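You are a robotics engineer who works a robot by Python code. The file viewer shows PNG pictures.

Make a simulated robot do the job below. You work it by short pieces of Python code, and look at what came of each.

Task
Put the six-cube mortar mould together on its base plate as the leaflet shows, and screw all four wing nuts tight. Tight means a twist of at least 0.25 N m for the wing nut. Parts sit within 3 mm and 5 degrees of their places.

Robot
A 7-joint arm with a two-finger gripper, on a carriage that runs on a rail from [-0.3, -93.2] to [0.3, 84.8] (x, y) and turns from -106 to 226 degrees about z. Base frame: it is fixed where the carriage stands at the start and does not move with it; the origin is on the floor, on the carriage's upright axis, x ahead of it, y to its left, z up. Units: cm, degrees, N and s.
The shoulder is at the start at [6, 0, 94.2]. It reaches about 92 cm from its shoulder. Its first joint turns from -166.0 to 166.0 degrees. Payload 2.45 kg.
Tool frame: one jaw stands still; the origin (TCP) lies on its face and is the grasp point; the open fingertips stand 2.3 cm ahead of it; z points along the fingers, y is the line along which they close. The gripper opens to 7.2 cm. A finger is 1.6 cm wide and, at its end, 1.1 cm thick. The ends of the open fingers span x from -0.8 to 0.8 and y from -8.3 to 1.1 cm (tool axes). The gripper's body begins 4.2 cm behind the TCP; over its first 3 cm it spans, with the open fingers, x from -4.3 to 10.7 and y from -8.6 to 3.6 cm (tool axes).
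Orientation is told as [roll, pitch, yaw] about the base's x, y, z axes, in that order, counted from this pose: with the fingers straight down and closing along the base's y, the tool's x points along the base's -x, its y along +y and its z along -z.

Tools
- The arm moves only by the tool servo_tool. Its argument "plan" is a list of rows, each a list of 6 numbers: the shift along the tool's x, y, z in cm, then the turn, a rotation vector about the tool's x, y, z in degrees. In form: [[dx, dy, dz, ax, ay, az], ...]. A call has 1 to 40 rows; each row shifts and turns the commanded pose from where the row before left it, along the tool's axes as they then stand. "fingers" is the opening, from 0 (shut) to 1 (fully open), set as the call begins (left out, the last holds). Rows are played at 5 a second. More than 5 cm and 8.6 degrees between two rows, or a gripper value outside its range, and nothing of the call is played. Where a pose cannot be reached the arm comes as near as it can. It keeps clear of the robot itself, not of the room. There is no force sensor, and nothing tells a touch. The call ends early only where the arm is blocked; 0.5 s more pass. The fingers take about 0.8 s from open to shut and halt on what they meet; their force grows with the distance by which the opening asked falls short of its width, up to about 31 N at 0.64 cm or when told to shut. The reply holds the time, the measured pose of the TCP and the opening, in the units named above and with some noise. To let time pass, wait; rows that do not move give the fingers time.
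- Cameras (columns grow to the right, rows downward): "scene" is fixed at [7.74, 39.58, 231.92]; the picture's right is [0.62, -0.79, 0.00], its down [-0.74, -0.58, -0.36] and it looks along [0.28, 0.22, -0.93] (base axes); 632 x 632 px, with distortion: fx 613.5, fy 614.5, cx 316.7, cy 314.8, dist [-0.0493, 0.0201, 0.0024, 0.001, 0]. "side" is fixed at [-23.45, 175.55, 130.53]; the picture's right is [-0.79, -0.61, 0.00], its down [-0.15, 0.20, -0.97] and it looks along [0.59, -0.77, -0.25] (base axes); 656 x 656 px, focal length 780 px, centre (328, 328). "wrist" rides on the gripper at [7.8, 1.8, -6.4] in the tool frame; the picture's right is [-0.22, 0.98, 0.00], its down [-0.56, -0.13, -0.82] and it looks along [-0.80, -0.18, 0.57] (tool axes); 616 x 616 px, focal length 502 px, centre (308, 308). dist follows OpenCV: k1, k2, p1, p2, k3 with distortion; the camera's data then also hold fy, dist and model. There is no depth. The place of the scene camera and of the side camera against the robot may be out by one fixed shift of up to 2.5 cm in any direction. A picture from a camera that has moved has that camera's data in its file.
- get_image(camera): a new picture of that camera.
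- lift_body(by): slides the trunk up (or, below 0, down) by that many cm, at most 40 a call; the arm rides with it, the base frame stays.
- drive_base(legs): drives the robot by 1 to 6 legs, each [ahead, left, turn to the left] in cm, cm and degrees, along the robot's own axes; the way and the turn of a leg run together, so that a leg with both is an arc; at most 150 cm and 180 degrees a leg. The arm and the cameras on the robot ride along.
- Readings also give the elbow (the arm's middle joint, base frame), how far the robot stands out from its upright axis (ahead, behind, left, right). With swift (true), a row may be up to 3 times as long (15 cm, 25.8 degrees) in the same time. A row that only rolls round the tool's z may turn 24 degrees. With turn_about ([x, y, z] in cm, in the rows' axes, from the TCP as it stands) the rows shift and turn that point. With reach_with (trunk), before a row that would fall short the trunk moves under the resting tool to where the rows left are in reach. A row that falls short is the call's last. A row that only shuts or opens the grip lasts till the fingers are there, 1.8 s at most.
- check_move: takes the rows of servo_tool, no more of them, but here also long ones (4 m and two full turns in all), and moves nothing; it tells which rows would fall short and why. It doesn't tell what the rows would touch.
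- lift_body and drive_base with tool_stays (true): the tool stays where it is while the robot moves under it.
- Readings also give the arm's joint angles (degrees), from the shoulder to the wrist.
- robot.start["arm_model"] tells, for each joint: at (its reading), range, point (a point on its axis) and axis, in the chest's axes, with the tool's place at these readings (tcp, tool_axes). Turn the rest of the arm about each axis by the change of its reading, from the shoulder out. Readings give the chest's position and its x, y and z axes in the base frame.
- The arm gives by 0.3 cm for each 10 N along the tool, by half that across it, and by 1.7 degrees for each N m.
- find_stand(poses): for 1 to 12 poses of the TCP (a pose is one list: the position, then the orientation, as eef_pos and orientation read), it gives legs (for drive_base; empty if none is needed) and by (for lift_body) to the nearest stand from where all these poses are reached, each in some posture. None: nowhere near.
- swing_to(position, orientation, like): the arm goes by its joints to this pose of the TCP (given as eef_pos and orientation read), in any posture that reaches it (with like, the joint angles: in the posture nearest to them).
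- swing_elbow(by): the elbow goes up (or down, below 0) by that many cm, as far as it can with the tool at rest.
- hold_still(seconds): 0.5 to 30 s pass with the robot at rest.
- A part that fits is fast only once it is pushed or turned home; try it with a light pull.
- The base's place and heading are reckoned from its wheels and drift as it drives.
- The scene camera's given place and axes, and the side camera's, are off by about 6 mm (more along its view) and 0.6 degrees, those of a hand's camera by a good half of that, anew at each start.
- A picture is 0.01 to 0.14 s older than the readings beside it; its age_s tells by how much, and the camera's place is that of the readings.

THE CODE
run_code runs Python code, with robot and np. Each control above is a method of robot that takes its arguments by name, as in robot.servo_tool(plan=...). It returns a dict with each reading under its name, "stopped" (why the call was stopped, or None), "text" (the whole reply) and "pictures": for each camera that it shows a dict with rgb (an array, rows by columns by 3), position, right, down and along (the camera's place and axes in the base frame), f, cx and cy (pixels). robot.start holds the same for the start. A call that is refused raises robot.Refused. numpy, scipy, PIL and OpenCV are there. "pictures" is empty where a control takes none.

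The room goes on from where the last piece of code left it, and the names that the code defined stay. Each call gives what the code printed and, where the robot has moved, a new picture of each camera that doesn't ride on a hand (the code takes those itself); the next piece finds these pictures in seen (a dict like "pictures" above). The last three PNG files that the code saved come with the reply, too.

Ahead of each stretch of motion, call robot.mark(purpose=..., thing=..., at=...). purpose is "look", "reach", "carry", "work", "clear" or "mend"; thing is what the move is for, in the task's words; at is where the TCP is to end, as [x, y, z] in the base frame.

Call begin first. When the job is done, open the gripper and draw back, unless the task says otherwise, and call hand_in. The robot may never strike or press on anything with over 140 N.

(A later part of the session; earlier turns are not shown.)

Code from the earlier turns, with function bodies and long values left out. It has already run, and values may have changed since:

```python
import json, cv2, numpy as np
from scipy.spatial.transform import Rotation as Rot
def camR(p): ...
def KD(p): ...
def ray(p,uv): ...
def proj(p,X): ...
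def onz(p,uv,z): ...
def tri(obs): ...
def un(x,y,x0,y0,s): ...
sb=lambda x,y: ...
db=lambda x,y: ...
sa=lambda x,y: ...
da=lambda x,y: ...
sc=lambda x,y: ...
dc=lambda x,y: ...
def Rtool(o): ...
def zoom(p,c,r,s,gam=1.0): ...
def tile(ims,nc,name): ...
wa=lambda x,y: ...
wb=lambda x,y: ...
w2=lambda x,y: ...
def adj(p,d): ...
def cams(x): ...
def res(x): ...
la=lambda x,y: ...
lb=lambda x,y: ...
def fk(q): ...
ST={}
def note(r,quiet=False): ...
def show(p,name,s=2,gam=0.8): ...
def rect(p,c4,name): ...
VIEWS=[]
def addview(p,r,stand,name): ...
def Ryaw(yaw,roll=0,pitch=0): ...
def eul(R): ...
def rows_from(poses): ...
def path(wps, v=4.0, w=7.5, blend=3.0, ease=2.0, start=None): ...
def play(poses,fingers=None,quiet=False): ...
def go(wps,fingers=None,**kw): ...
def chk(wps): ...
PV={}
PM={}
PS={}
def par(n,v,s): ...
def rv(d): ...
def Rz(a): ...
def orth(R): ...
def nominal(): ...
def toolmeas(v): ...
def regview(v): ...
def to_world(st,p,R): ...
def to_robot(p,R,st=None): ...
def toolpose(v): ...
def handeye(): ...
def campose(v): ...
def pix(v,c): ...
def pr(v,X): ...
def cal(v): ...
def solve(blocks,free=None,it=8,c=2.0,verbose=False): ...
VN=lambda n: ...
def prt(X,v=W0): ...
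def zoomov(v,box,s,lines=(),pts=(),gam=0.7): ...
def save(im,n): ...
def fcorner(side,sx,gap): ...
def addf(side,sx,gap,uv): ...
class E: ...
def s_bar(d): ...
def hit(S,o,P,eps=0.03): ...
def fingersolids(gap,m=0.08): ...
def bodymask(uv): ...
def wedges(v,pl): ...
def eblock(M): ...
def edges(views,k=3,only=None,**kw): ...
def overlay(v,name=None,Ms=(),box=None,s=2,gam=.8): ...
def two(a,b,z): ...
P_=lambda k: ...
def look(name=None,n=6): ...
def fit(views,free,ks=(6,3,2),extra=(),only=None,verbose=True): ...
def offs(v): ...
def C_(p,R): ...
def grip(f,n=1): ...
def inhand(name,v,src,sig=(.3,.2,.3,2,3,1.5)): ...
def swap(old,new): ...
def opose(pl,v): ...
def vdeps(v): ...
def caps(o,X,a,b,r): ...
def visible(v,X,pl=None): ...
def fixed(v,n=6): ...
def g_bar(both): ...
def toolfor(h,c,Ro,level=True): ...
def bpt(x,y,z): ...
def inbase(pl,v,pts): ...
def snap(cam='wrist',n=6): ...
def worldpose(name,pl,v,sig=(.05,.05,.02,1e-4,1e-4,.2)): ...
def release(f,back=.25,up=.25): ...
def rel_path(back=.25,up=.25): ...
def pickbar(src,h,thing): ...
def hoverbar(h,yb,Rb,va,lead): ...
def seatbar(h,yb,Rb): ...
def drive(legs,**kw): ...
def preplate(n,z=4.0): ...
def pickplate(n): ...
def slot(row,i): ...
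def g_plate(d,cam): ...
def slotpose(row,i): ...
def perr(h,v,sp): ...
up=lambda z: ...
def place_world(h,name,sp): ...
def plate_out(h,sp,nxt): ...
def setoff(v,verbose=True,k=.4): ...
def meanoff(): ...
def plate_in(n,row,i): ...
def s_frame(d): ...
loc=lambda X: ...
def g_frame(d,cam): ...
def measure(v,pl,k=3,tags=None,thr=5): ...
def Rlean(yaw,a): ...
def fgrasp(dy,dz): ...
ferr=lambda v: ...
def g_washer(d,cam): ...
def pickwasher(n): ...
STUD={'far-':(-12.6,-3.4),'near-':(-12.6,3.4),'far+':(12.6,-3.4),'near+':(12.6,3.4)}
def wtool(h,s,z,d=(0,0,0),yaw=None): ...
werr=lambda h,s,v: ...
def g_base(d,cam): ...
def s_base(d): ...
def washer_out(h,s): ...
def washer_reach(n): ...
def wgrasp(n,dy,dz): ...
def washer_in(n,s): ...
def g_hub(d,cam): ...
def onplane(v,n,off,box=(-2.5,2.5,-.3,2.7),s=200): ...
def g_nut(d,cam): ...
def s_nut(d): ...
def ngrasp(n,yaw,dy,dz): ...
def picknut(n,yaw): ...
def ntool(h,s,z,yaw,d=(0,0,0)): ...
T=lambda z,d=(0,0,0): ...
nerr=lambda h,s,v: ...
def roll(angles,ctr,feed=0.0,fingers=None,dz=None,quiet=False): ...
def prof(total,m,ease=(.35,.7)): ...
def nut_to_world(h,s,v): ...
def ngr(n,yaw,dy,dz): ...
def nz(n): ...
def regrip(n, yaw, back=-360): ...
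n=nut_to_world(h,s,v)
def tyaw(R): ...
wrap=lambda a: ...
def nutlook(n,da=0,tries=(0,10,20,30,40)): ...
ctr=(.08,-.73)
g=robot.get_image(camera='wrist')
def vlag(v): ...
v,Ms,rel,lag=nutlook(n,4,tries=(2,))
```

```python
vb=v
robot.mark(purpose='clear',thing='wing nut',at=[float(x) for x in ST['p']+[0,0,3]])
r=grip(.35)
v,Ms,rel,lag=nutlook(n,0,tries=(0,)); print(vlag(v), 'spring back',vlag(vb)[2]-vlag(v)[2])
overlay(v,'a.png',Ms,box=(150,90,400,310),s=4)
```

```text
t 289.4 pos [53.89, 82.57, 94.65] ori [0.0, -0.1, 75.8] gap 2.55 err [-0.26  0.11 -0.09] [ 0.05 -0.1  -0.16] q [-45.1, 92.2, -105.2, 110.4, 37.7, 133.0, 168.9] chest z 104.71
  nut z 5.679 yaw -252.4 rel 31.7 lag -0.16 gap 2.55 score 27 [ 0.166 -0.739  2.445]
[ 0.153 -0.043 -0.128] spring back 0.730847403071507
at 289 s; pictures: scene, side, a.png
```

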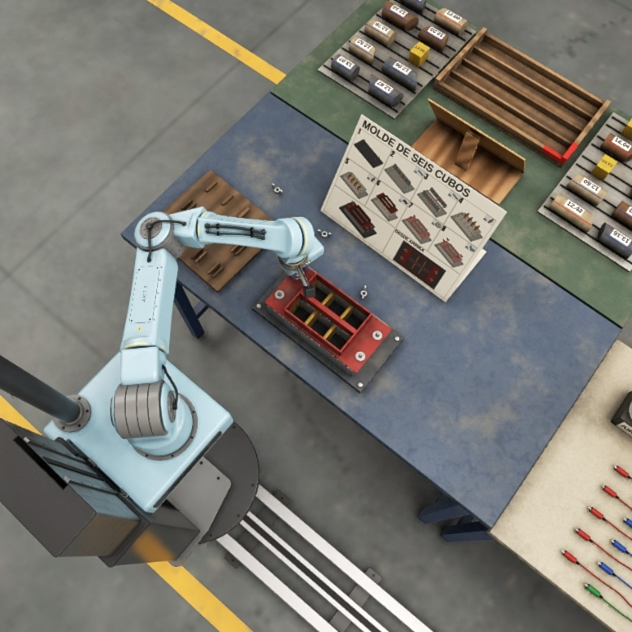

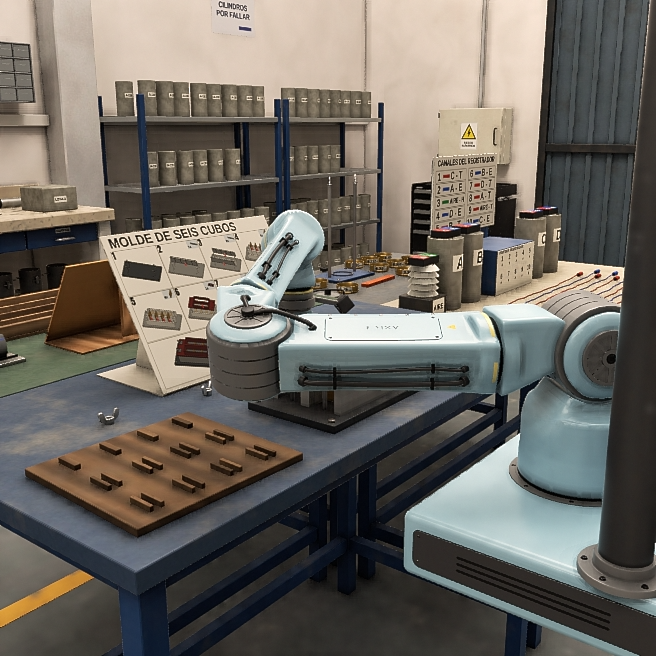

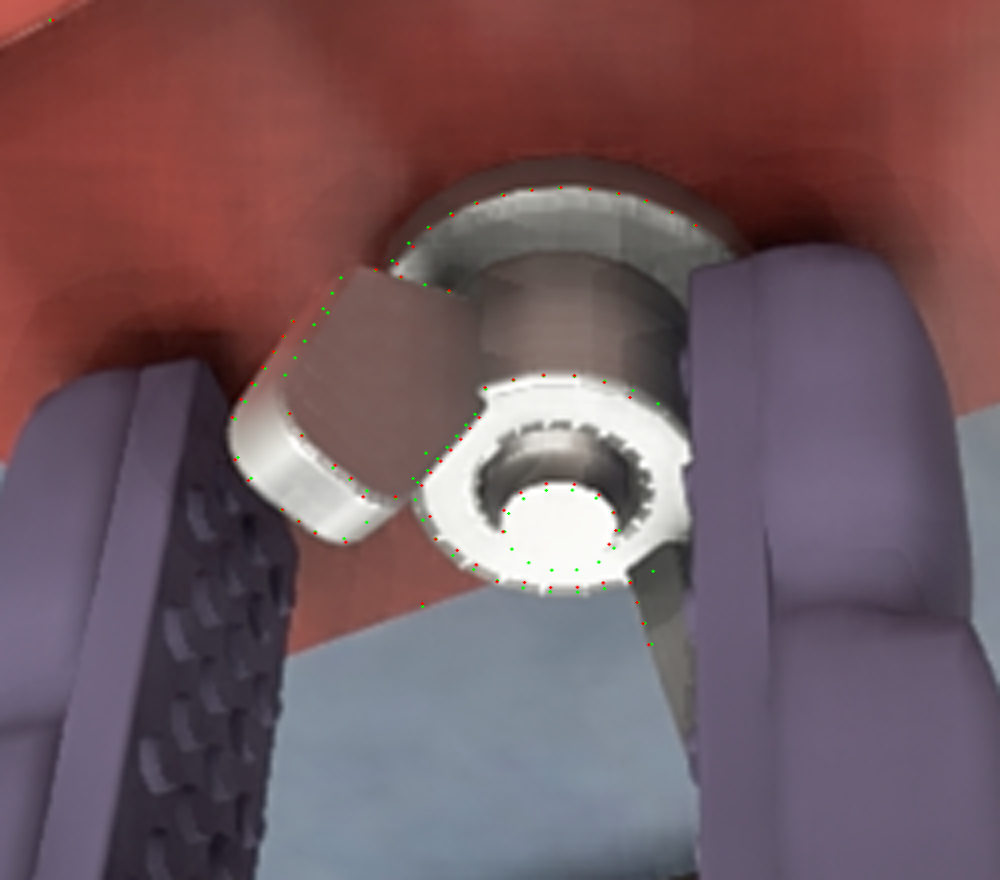

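```python
def leave_nut(ytool):
    # back the fixed jaw off the wing and rise over the wings
    R=ST['R']; p=ST['p']; y=R[:,1]; zt=PV['base'][2]+9.5+2.3-ST['mp'][2]
    return [(p+.3*y+[0,0,.3],R@rv([0,0,-4])),(np.r_[(p+.4*y)[:2],zt],R@rv([0,0,-14]))]
meanoff(); n='nu2'; yaw=PV[n][5]+180
pg,Rg=ngrasp(n,yaw,.4,2.8)
wps=leave_nut(76)+[C_(np.array([62,83.6,98.4]),Ryaw(185)),C_(pg+[-.8,0,5.5],Ryaw(yaw-14)),C_(pg,Rg)]
r=chk(wps)
robot.mark(purpose='reach',thing='wing nut',at=[float(x) for x in C_(*ngrasp(n,yaw,.06,.22))[0]])
ps=path(wps,v=3.,w=8.,blend=.9,ease=1.5); print(len(ps))
r=play(ps,fingers=.35); print(r['elbow'])
v=look(); Ms=fit([v],[n],ks=(8,4,2)); setoff(v); overlay(v,'a.png',Ms)
```

```text
every row is in reach
29
t 295.6 pos [71.94, 86.43, 89.82] ori [0.2, 0.4, -69.0] gap 2.55 err [-0.03 -0.07 -0.38] [ 0.4  -0.12 -0.3 ] q [-26.1, 69.3, -54.6, 65.3, 30.7, 83.0, 18.2] chest z 104.75
[42.52, 97.71, 117.15]
it 4 rms 1.3523230893315876 n 121
nu2 [ 70.694  86.044  85.079   0.      0.    110.435] [0.044 0.052 0.019 0.    0.    0.174]
vW122 [-0.02   0.001  0.018 -0.025  0.017 -0.011] [0.044 0.047 0.033 0.077 0.077 0.079]
{'base': (2, 2, 0.81), 'nu2': (119, 139, 0.96)}
actual - commanded [-0.117 -0.046 -0.298] [ 0.368 -0.029 -0.324]
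at 296 s; pictures: scene, side, a.png
```

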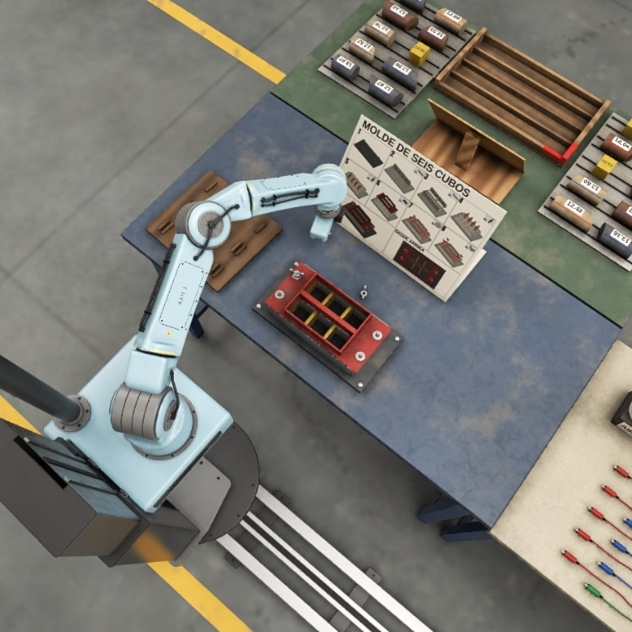

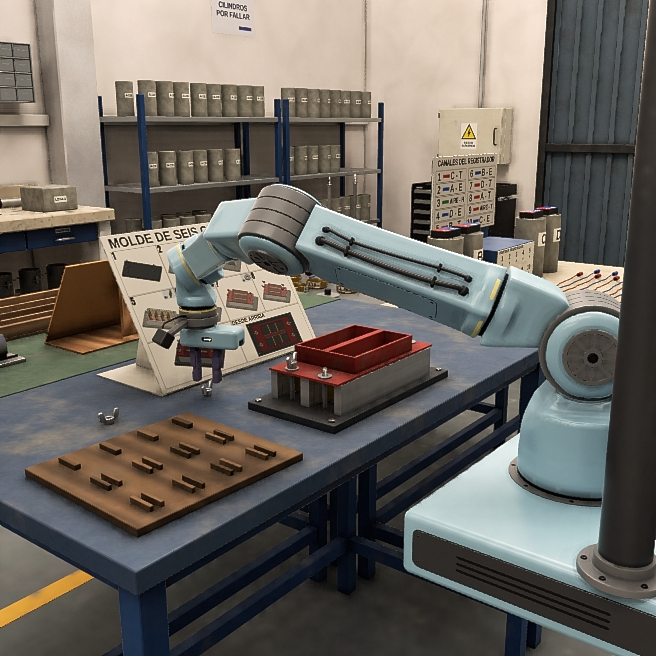

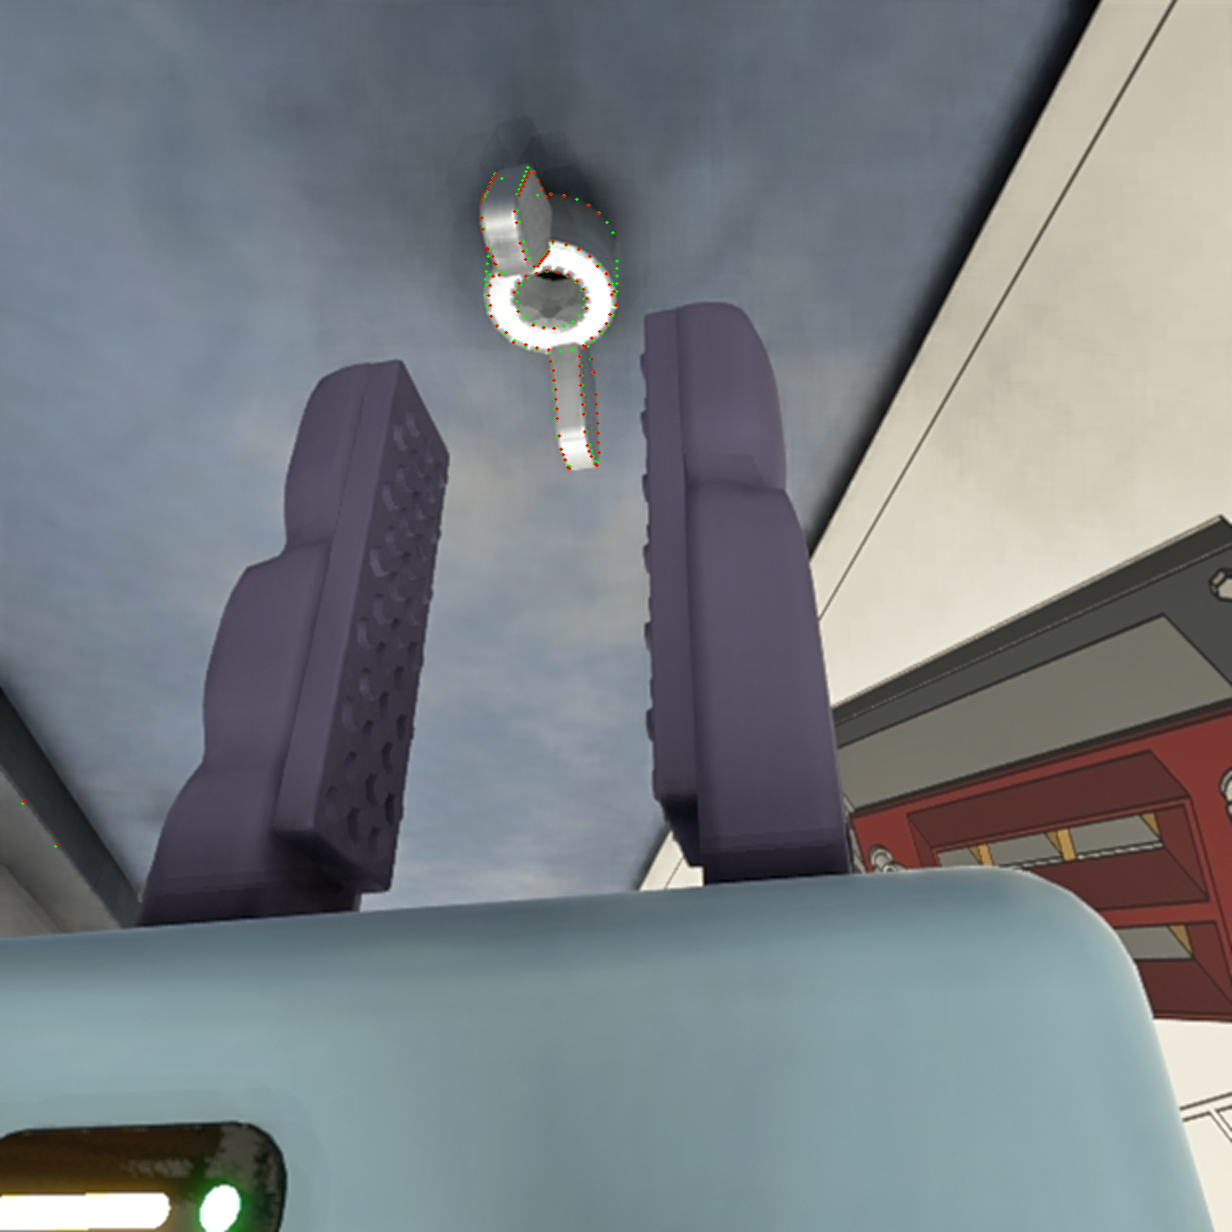

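```python
PV[n][5]-=180; PM[n][5]=PV[n][5]; yaw=PV[n][5]
h,vg=picknut(n,yaw)
s='near-'; Y=106; meanoff()
p0=ST['p']; R0_=ST['R']
tp,tR=C_(*ntool(h,s,7.55,Y)); hp,_=C_(*ntool(h,s,10.6,Y))
wps=[(p0+[-.3,0,4],R0_@rv([0,0,-6])),(np.array([65,81,hp[2]]),Ryaw(yaw+45)),(hp+[1.0,1.2,0],Ryaw(Y-14)),(tp+[0,0,1.2],tR),(tp,tR)]
r=chk(wps)
robot.mark(purpose='carry',thing='wing nut',at=[float(x) for x in C_(*ntool(h,s,6.2,Y))[0]])
ps=path(wps,v=3.,w=8.,blend=1.2,ease=1.8); print(len(ps))
r=play(ps); print(r['elbow'],r.get("joints allow a turn about the tool's z of"))
v=look(); Ms=fit([v],[h],ks=(8,4,2)); print('err',nerr(h,s,v)); setoff(v); overlay(v,'a.png',Ms)
```

```text
t 297.0 pos [71.57, 86.29, 87.53] ori [-0.2, -0.3, -69.5] gap 2.55 err [-0.1 -0.1 -0.2] [-0.23  0.02 -0.02] q [-26.5, 70.8, -54.1, 66.7, 32.7, 80.1, 19.0] chest z 104.75
nut in tool [ 0.09  -0.806  2.5    0.26   0.293  0.037]
t 297.8 pos [71.57, 86.3, 87.52] ori [-0.2, -0.2, -69.5] gap 1.47 err [-0.1  -0.09 -0.21] [-0.14  0.06 -0.02] q [-26.6, 70.8, -54.1, 66.7, 32.7, 80.1, 19.0] chest z 104.75
every row is in reach
25
t 303.2 pos [46.88, 56.99, 96.26] ori [0.1, 0.0, 105.7] gap 1.47 err [-0.24  0.03 -0.27] [-0.08  0.02 -0.26] q [26.7, 32.7, -8.1, 107.9, -5.3, 46.4, -157.5] chest z 104.74
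[28.49, 71.84, 136.96] [360.0, -60.0]
it 4 rms 1.274879464479805 n 305
nu2H [ 0.065 -0.732  2.484  0.374  0.682 -0.429] [0.028 0.011 0.028 0.367 0.42  0.174]
vW124 [-0.092  0.061 -0.038  0.215  0.127  0.15 ] [0.005 0.006 0.009 0.03  0.045 0.034]
{'base': (13, 25, 2.11), 'midP': (7, 7, 1.55), 'nearP': (8, 8, 1.81), 'pl1P': (16, 16, 0.5), 'pl2P': (11, 11, 1.79), 'pl6P': (7, 7, 1.11), 'pl7P': (20, 20, 1.84), 'frP': (80, 82, 0.55), 'wa0P': (37, 37, 0.29), 'wa2P': (23, 23, 0.54), 'nu1': (10, 10, 0.34), 'nu2H': (73, 90, 0.88)}
err [0.072 0.251 7.272]
actual - commanded [-0.39   0.09  -0.312] [ 0.136  0.073 -0.136]
at 303 s; pictures: scene, side, a.png
```

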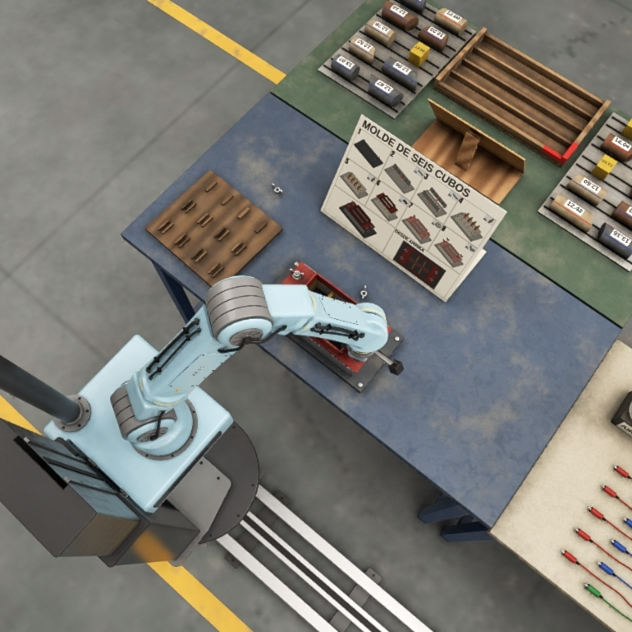

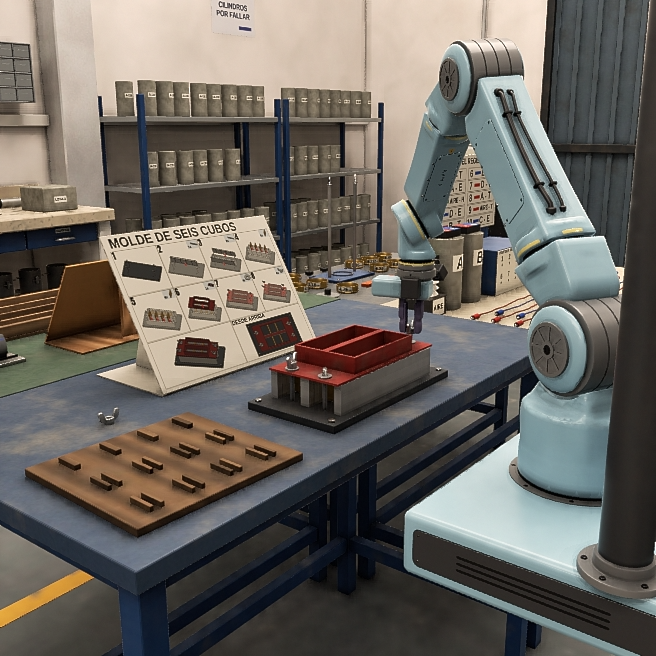

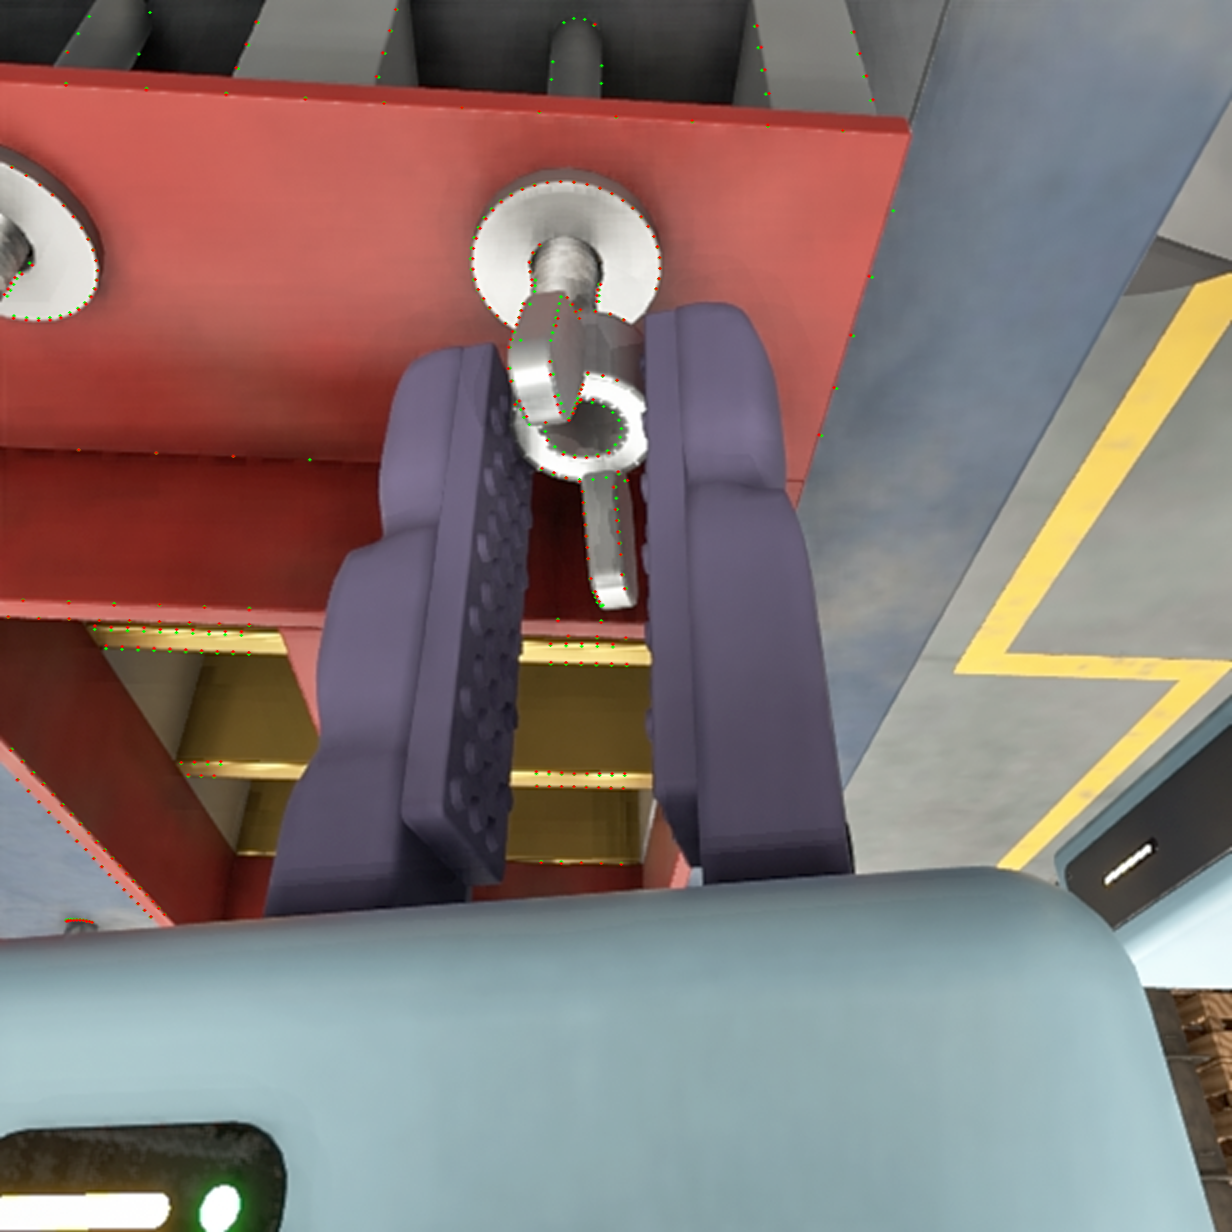

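```python
def centre_and_lower(h,s,Y,v):
    e=nerr(h,s,v)
    for i in range(3):
        if np.hypot(e[0],e[1])<.09 and e[2]<7.3: break
        setoff(v,False,k=.75); t=C_(*ntool(h,s,7.12,Y)); play([t])
        v=look(); Ms=fit([v],[h],ks=(5,3,2),verbose=False); e=nerr(h,s,v); print('err',e)
    else:
        if np.hypot(e[0],e[1])>.11: return v,None,False
    setoff(v,False,k=.85)
    play(path([C_(*ntool(h,s,6.07,Y))],v=.5,ease=1))
    v=look(); Ms=fit([v],[h],ks=(5,3,2),verbose=False); e=nerr(h,s,v); print('down: err',e,'in hand',PV[h]); return v,Ms,True
v,Ms,ok=centre_and_lower(h,s,Y,v); print(ok); overlay(v,'a.png',Ms,box=(200,60,400,310),s=4)
```

```text
t 303.7 pos [47.19, 56.88, 95.92] ori [0.1, -0.1, 105.7] gap 1.47 err [-0.12 -0.02 -0.38] [ 0.16  0.16 -0.34] q [26.6, 33.2, -8.1, 107.5, -5.2, 46.4, -157.3] chest z 104.74
err [ 0.083 -0.047  7.058]
t 304.1 pos [46.98, 56.97, 95.98] ori [0.0, 0.0, 105.7] gap 1.47 err [-0.25  0.11 -0.32] [ 0.23  0.13 -0.46] q [26.7, 33.1, -8.1, 107.6, -5.2, 46.3, -157.3] chest z 104.74
err [0.027 0.044 7.067]
t 305.1 pos [46.95, 56.96, 95.11] ori [-0.2, 0.4, 105.7] gap 1.47 err [-0.3   0.11 -0.15] [ 0.05 -0.11 -0.6 ] q [26.8, 33.9, -7.8, 108.1, -4.6, 44.2, -156.9] chest z 104.74
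down: err [-0.03  -0.04   6.151] in hand [ 0.089 -0.733  2.492  0.482 -0.076 -0.176]
True
at 305 s; pictures: scene, side, a.png
```

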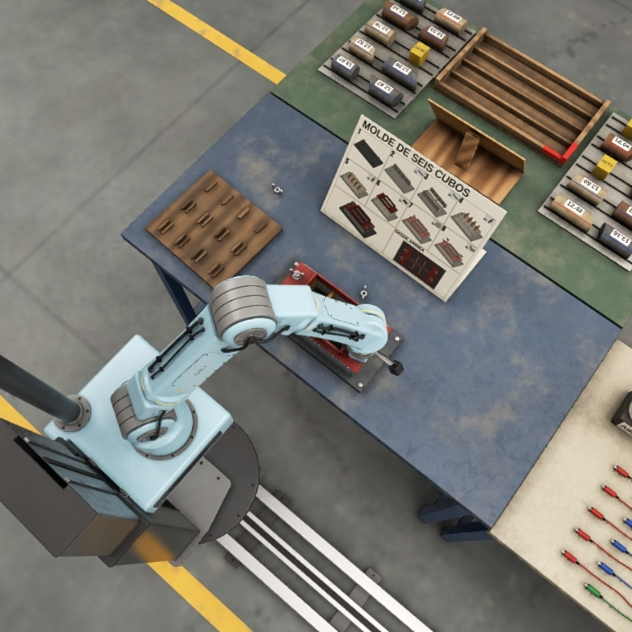

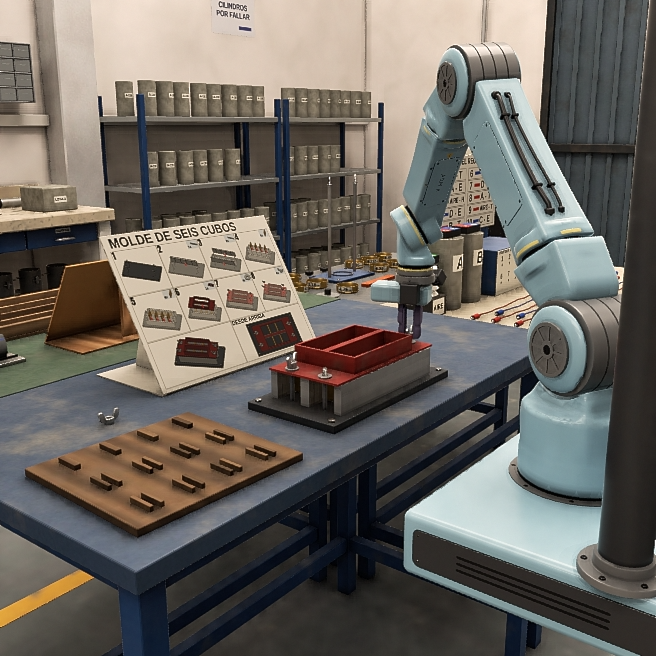

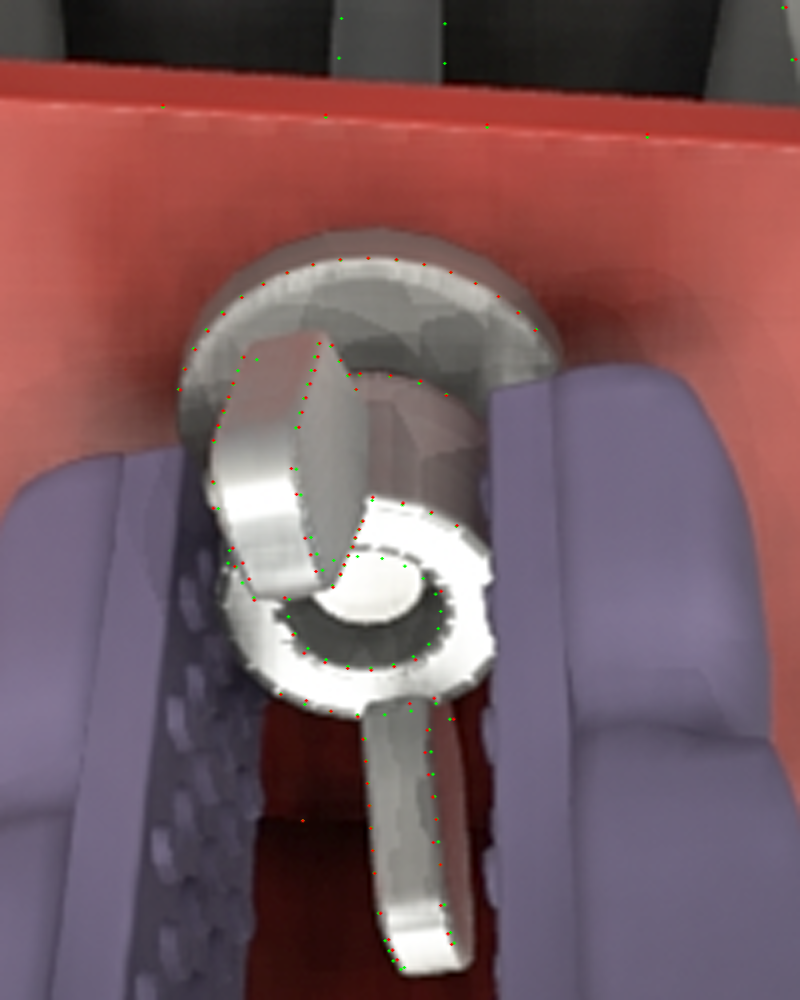

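```python
robot.mark(purpose='work',thing='wing nut',at=[float(x) for x in ST['p']])
c=PV[h][:3].copy(); y0=tyaw(ST['R'])
r=roll(prof(360,15),(c[0],-.73),feed=.125)
v=look(); Ms=fit([v],[h],ks=(6,3,2),verbose=False); print('err',nerr(h,s,v),'in hand',PV[h])
overlay(v,'a.png',Ms,box=(200,60,400,310),s=4)
```

```text
t 310.5 pos [47.02, 56.87, 95.03] ori [-0.1, 0.7, 106.0] gap 1.47 err [-0.23  0.02 -0.1 ] [-0.26 -0.1  -0.3 ] q [-14.6, 81.8, -95.7, 108.4, 44.0, 112.6, 121.6] elbow [46.36, 89.89, 111.03] [80.0, -360.0]
err [-0.011 -0.039  6.008] in hand [ 0.074 -0.732  2.506  0.459 -0.386  0.827]
at 311 s; pictures: scene, side, a.png
```

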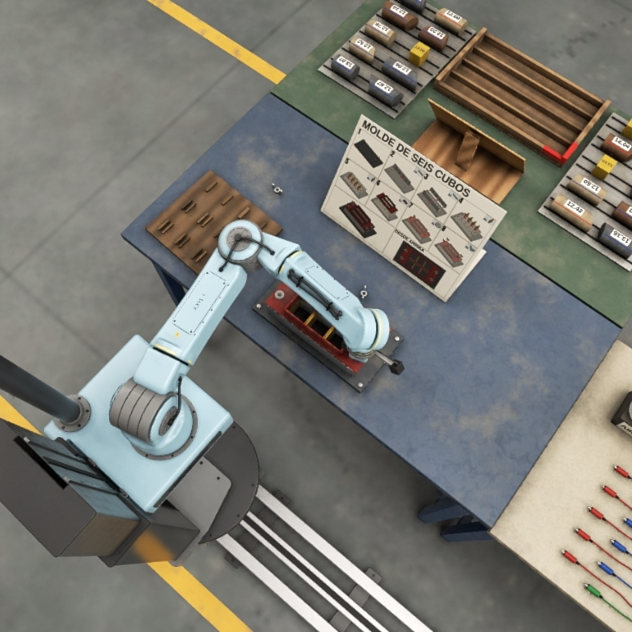

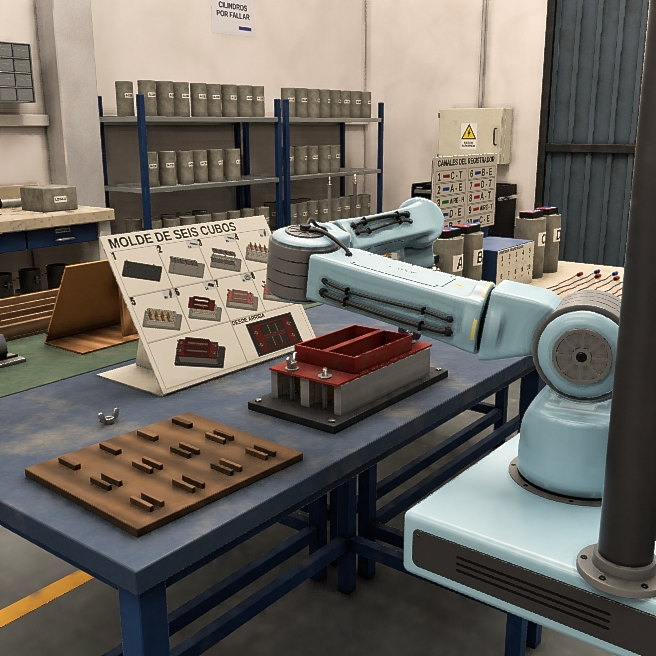

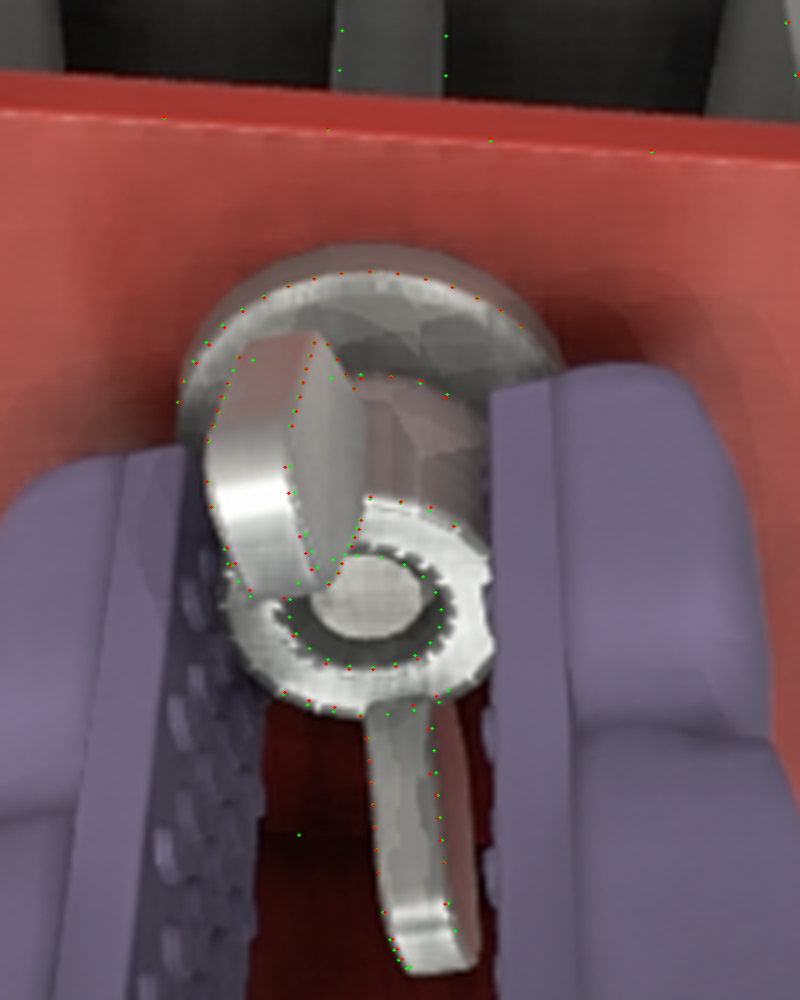

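```python
for k in list(VIEWS)[-5:]:
    vv=VIEWS[k] if isinstance(VIEWS,dict) else k
    print(vv['name'],offs(vv)[0],vlag(vv))
n=nut_to_world(h,s,v); print(n,PV[n],nz(n))
ST['mp']=np.array([-.30,.08,-.15])
def newgrip(n,Y,back):
    v,Ms,c=regrip(n,Y,back=back)
    if not(abs(c[0])<.33 and -1.15<c[1]<-.66 and 2.3<c[2]<2.9): overlay(v,'a.png',Ms); raise Exception('off')
    R=ST['R']; p=ST['p']+R@np.array([c[0]*.7,(c[1]+.76)*.7,np.clip(c[2]-2.56,-.15,.2)])
    play([(p,R),(p,R)],fingers=0,quiet=True); return (c[0]*.5,-.73)
for k in range(2):
    ctr=newgrip(n,Y,-360)
    r=roll(prof(360,15),ctr,feed=.125)
    v,Ms,rel,lag=nutlook(n,360,tries=(0,10)); PV[n][5]+=360; PM[n][5]=PV[n][5]
    if abs(rel)>12: break
overlay(v,'a.png',Ms,box=(200,60,400,310),s=4)
```

```text
W124 [-0.39   0.09  -0.312] [ 0.136  0.073 -0.136]
W125 [-0.28   0.152 -0.301] [ 0.329  0.195 -0.287]
W126 [-0.3    0.143 -0.283] [ 0.458  0.242 -0.426]
W127 [-0.258  0.129 -0.157] [ 0.241 -0.027 -0.415]
W128 [-0.257  0.141 -0.161] [-0.023 -0.097 -0.022]
nu2P [ 47.712  57.042  92.469   0.      0.    107.17 ] 6.007881514126936
t 316.2 pos [46.91, 57.03, 94.82] ori [0.1, -0.1, 105.7] gap 2.46 err [-0.33  0.21 -0.34] [ 0.02  0.04 -0.26] q [28.5, 34.1, -5.6, 108.1, -6.5, 44.4, -155.5] chest z 104.71
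elbow [28.87, 71.01, 136.22] [360.0, -60.0]
nut z 6.024 yaw 107.2 in tool [ 0.194 -0.833  2.324] offs [-0.352  0.221 -0.347]
t 322.2 pos [47.02, 56.98, 94.93] ori [0.0, -0.1, 105.4] gap 1.47 err [-0.31  0.27 -0.25] [ 0.05 -0.05 -0.56] q [-14.2, 80.7, -94.6, 107.7, 43.2, 111.9, 123.2] elbow [45.98, 89.36, 111.36] [80.0, -360.0]
  nut z 5.874 yaw -251.1 rel 3.4 lag -0.56 gap 1.47 score 43 [ 0.054 -0.742  2.479]
t 328.0 pos [46.96, 56.87, 94.51] ori [0.2, 0.0, 105.2] gap 2.46 err [-0.32  0.05 -0.52] [-0.1   0.11 -0.76] q [29.6, 34.4, -4.1, 108.0, -7.8, 44.0, -153.3] chest z 104.6
elbow [28.99, 70.56, 135.96] [360.0, -60.0]
nut z 5.893 yaw 108.9 in tool [ 0.073 -0.795  2.178] offs [-0.32   0.142 -0.49 ]
Traceback (most recent call last):
  File "code88", line 12, in <module>
    ctr=newgrip(n,Y,-360)
  File "code88", line 8, in newgrip
    if not(abs(c[0])<.33 and -1.15<c[1]<-.66 and 2.3<c[2]<2.9): overlay(v,'a.png',Ms); raise Exception('off')
                                                                                       ^^^^^^^^^^^^^^^^^^^^^^
Exception: off
at 328 s; pictures: scene, side, a.png
```

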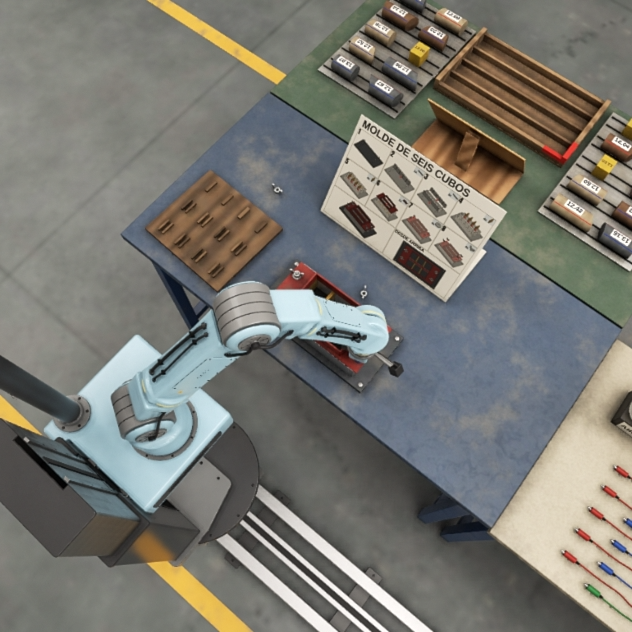

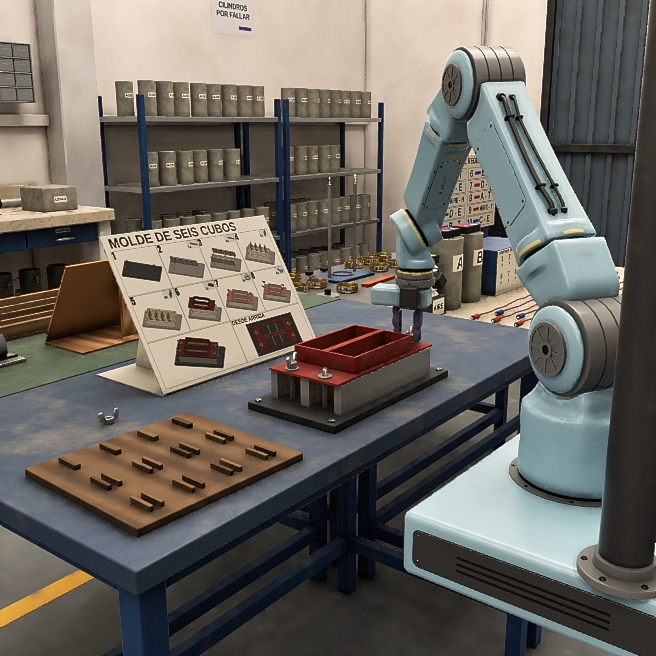

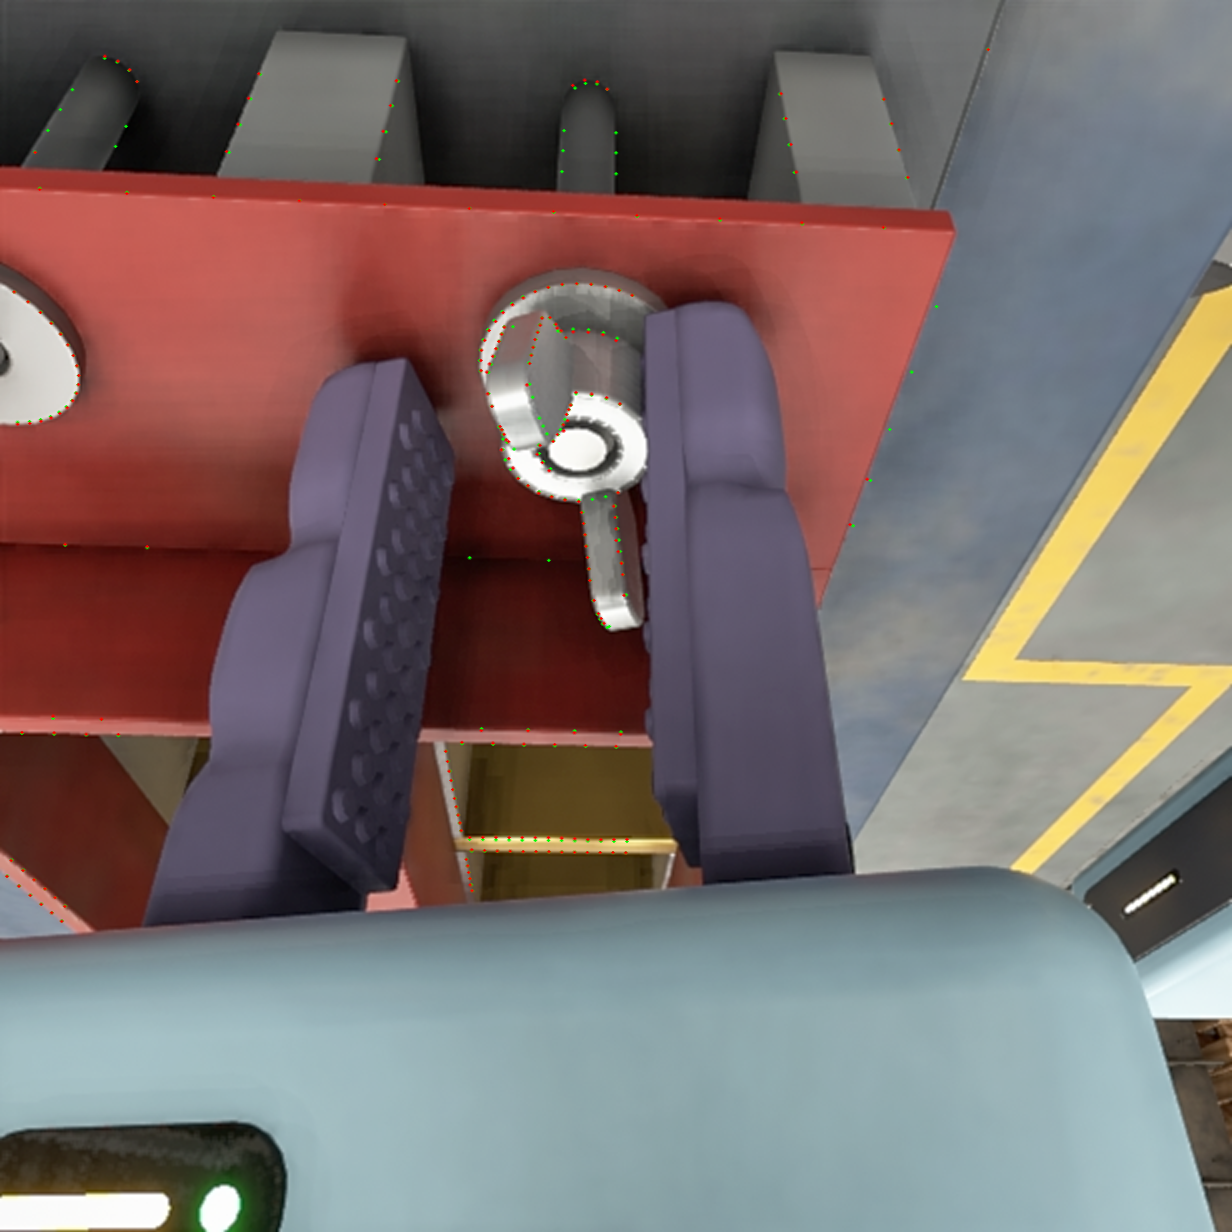

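```python
def closehub(c):
    R=ST['R']; p=ST['p']+R@np.array([c[0]*.7,(c[1]+.76)*.7,np.clip(c[2]-2.55,-.4,.3)])
    play([(p,R),(p,R)],fingers=0,quiet=True); return (c[0]*.5,-.73)
def newgrip(n,Y,back):
    v,Ms,c=regrip(n,Y,back=back); ST['mp']=.5*ST['mp']+.5*offs(v)[0]
    if not(abs(c[0])<.35 and -1.15<c[1]<-.66 and 2.1<c[2]<2.95): overlay(v,'a.png',Ms); raise Exception('off')
    return closehub(c)
ST['mp']=np.array([-.32,.14,-.38])
ctr=closehub(np.array([.073,-.795,2.178]))
r=roll(prof(360,15),ctr,feed=.125)
v,Ms,rel,lag=nutlook(n,360,tries=(0,10)); PV[n][5]+=360; PM[n][5]=PV[n][5]
assert abs(rel)<12
Y4=PV[n][5]+7; ctr=newgrip(n,Y4,-360-(Y4-tyaw(ST['R'])))
v,Ms,rel0,lag=nutlook(n,0,tries=(0,))
overlay(v,'a.png',Ms,box=(200,60,400,310),s=4)
```

```text
t 334.1 pos [47.22, 56.94, 94.63] ori [-0.2, 0.0, 105.5] gap 1.38 err [-0.1   0.16 -0.64] [ 0.   -0.27 -0.46] q [-14.4, 80.1, -93.7, 108.0, 44.0, 110.3, 123.9] elbow [46.0, 89.79, 111.62] [80.0, -360.0]
  nut z 5.745 yaw -241.3 rel 13.1 lag -0.46 gap 1.38 score 19 [ 0.021 -0.601  2.487]
Traceback (most recent call last):
  File "code89", line 12, in <module>
    assert abs(rel)<12
           ^^^^^^^^^^^
AssertionError
at 334 s; pictures: scene, side
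```

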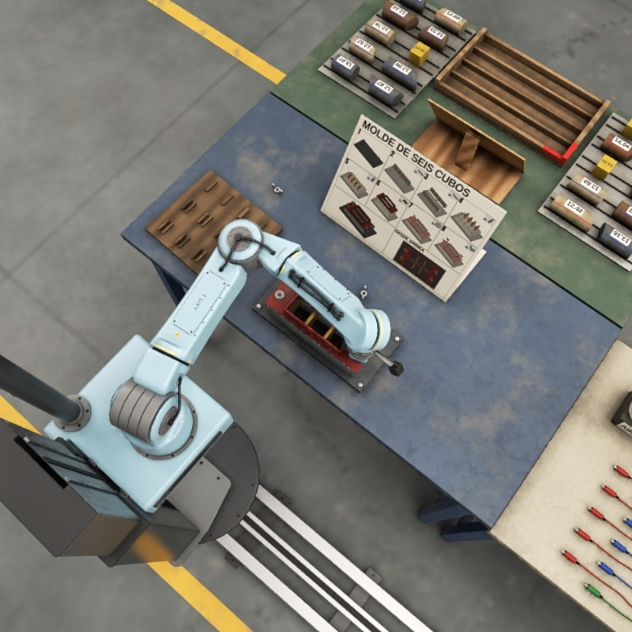

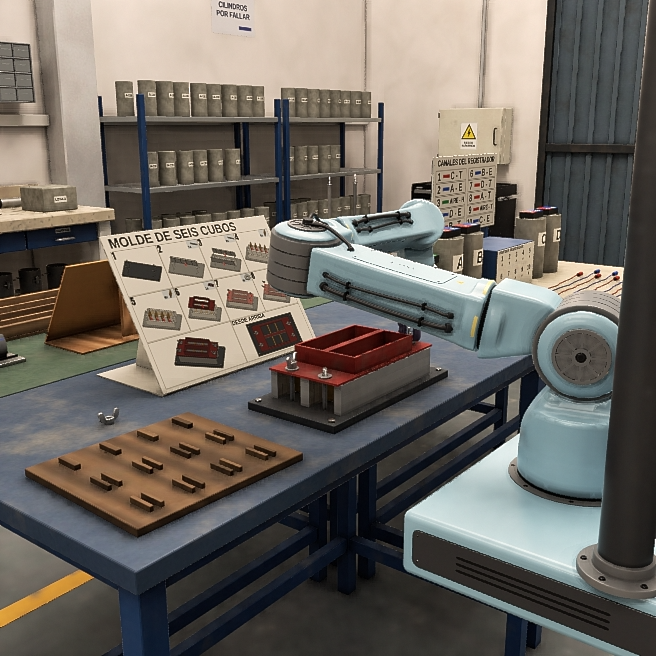

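```python
overlay(v,'a.png',Ms); print(offs(v)[0], vlag(v))
from PIL import Image
Image.fromarray(v['rgb'][60:310,200:400]).resize((800,1000),Image.BICUBIC).save('b.png')
```

```text
[-0.292  0.198 -0.579] [ 0.138 -0.134 -0.409]
at 334 s; pictures: a.png, b.png
```

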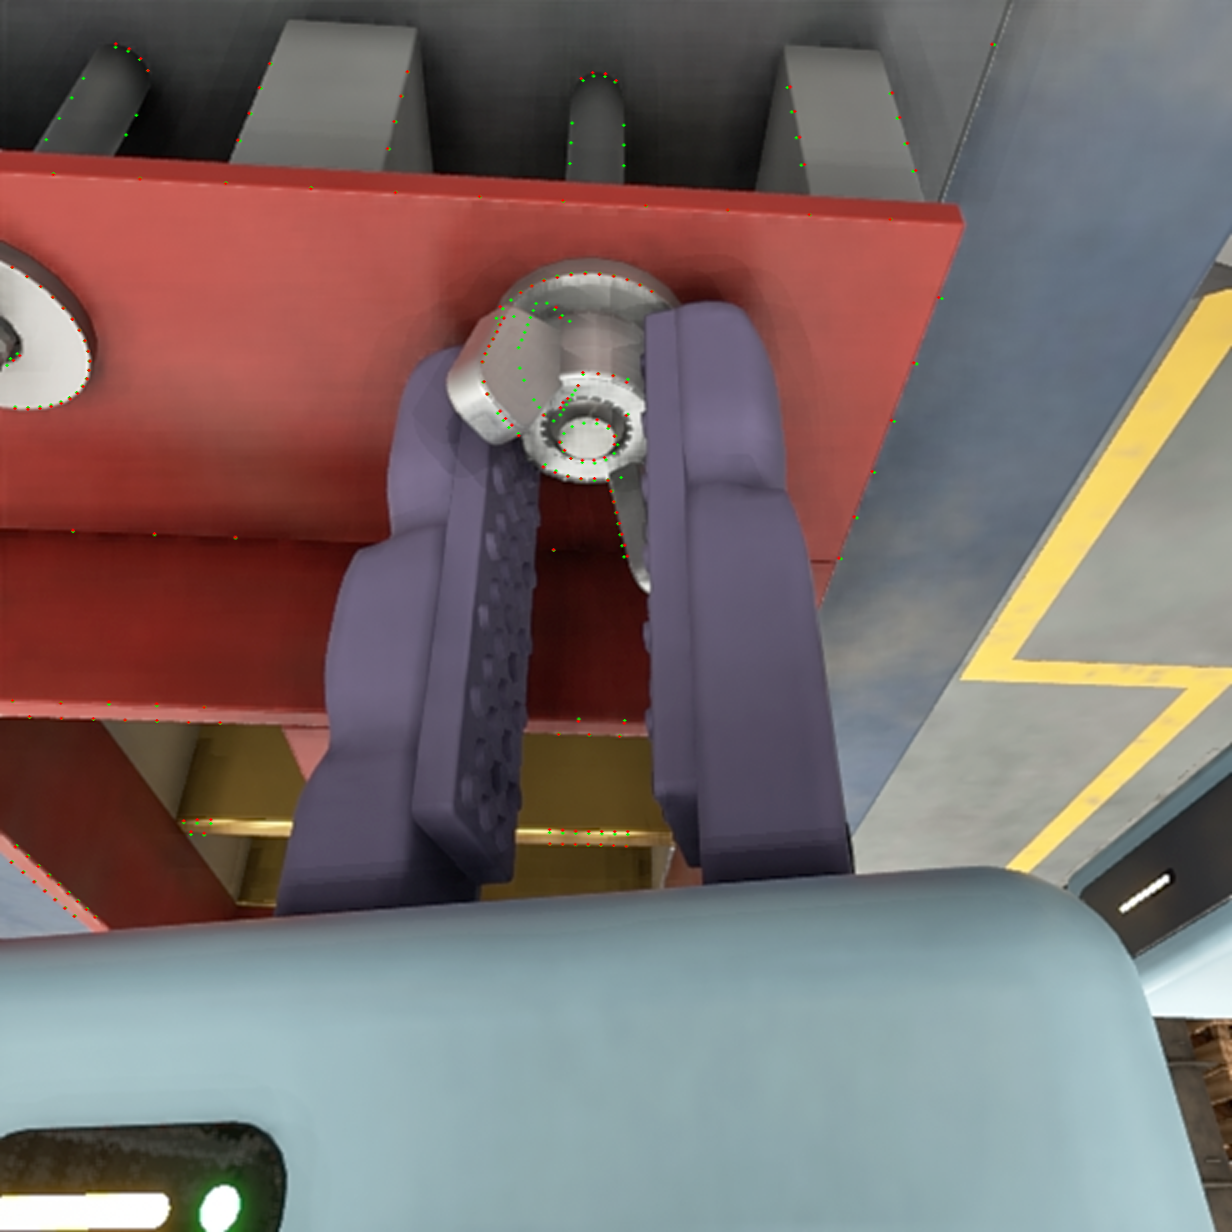

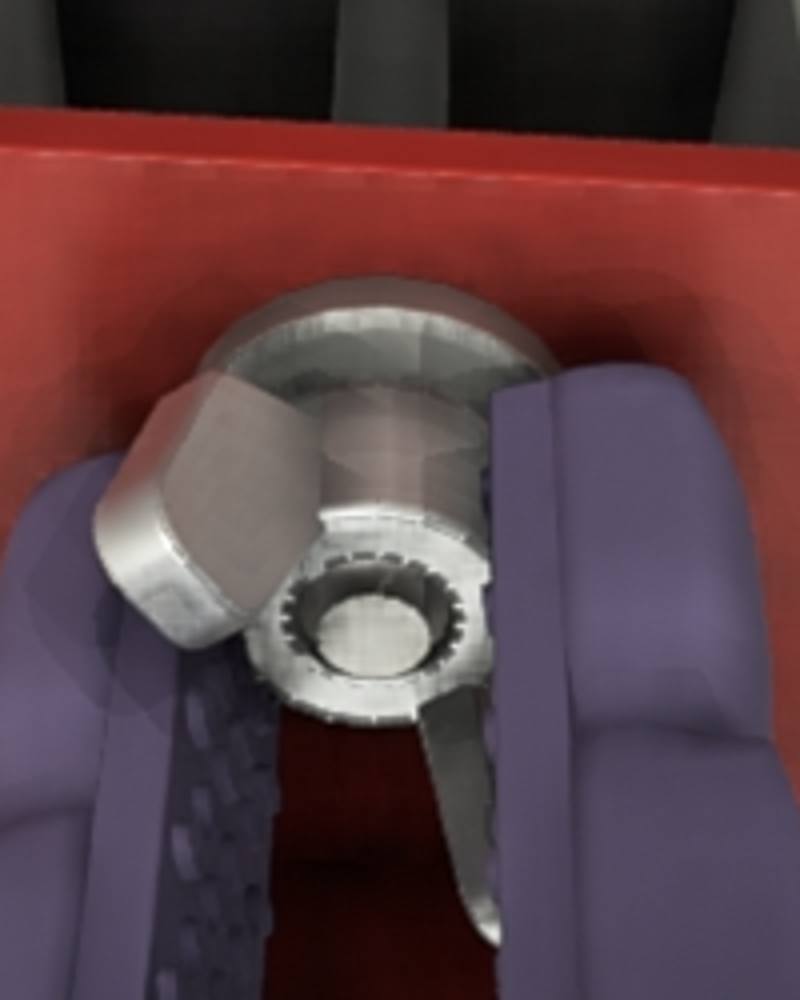

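```python
PV[n][:2]=PM[n][:2]=bpt(*STUD[s],0)[:2]; PV[n][5]=106+15
v,Ms,rel,lag=nutlook(n,0,tries=(0,5)); 
PV[n][5]+=4; v,Ms,rel,lag=nutlook(n,0,tries=(0,5)); print(PV[n],PS[n],offs(v)[0])
overlay(v,'a.png',Ms,box=(200,60,400,310),s=4)
```

```text
nut z 5.765 yaw 126.1 rel 20.5 lag -0.46 gap 1.38 score 37 [ 0.056 -0.7    2.468]
  nut z 5.766 yaw 126.1 rel 20.5 lag -0.46 gap 1.38 score 38 [ 0.058 -0.699  2.466]
[ 47.737  57.042  92.228   0.      0.    126.124] [0.03 0.03 0.1  0.   0.   5.  ] [-0.298  0.198 -0.58 ]
at 334 s; pictures: a.png
```

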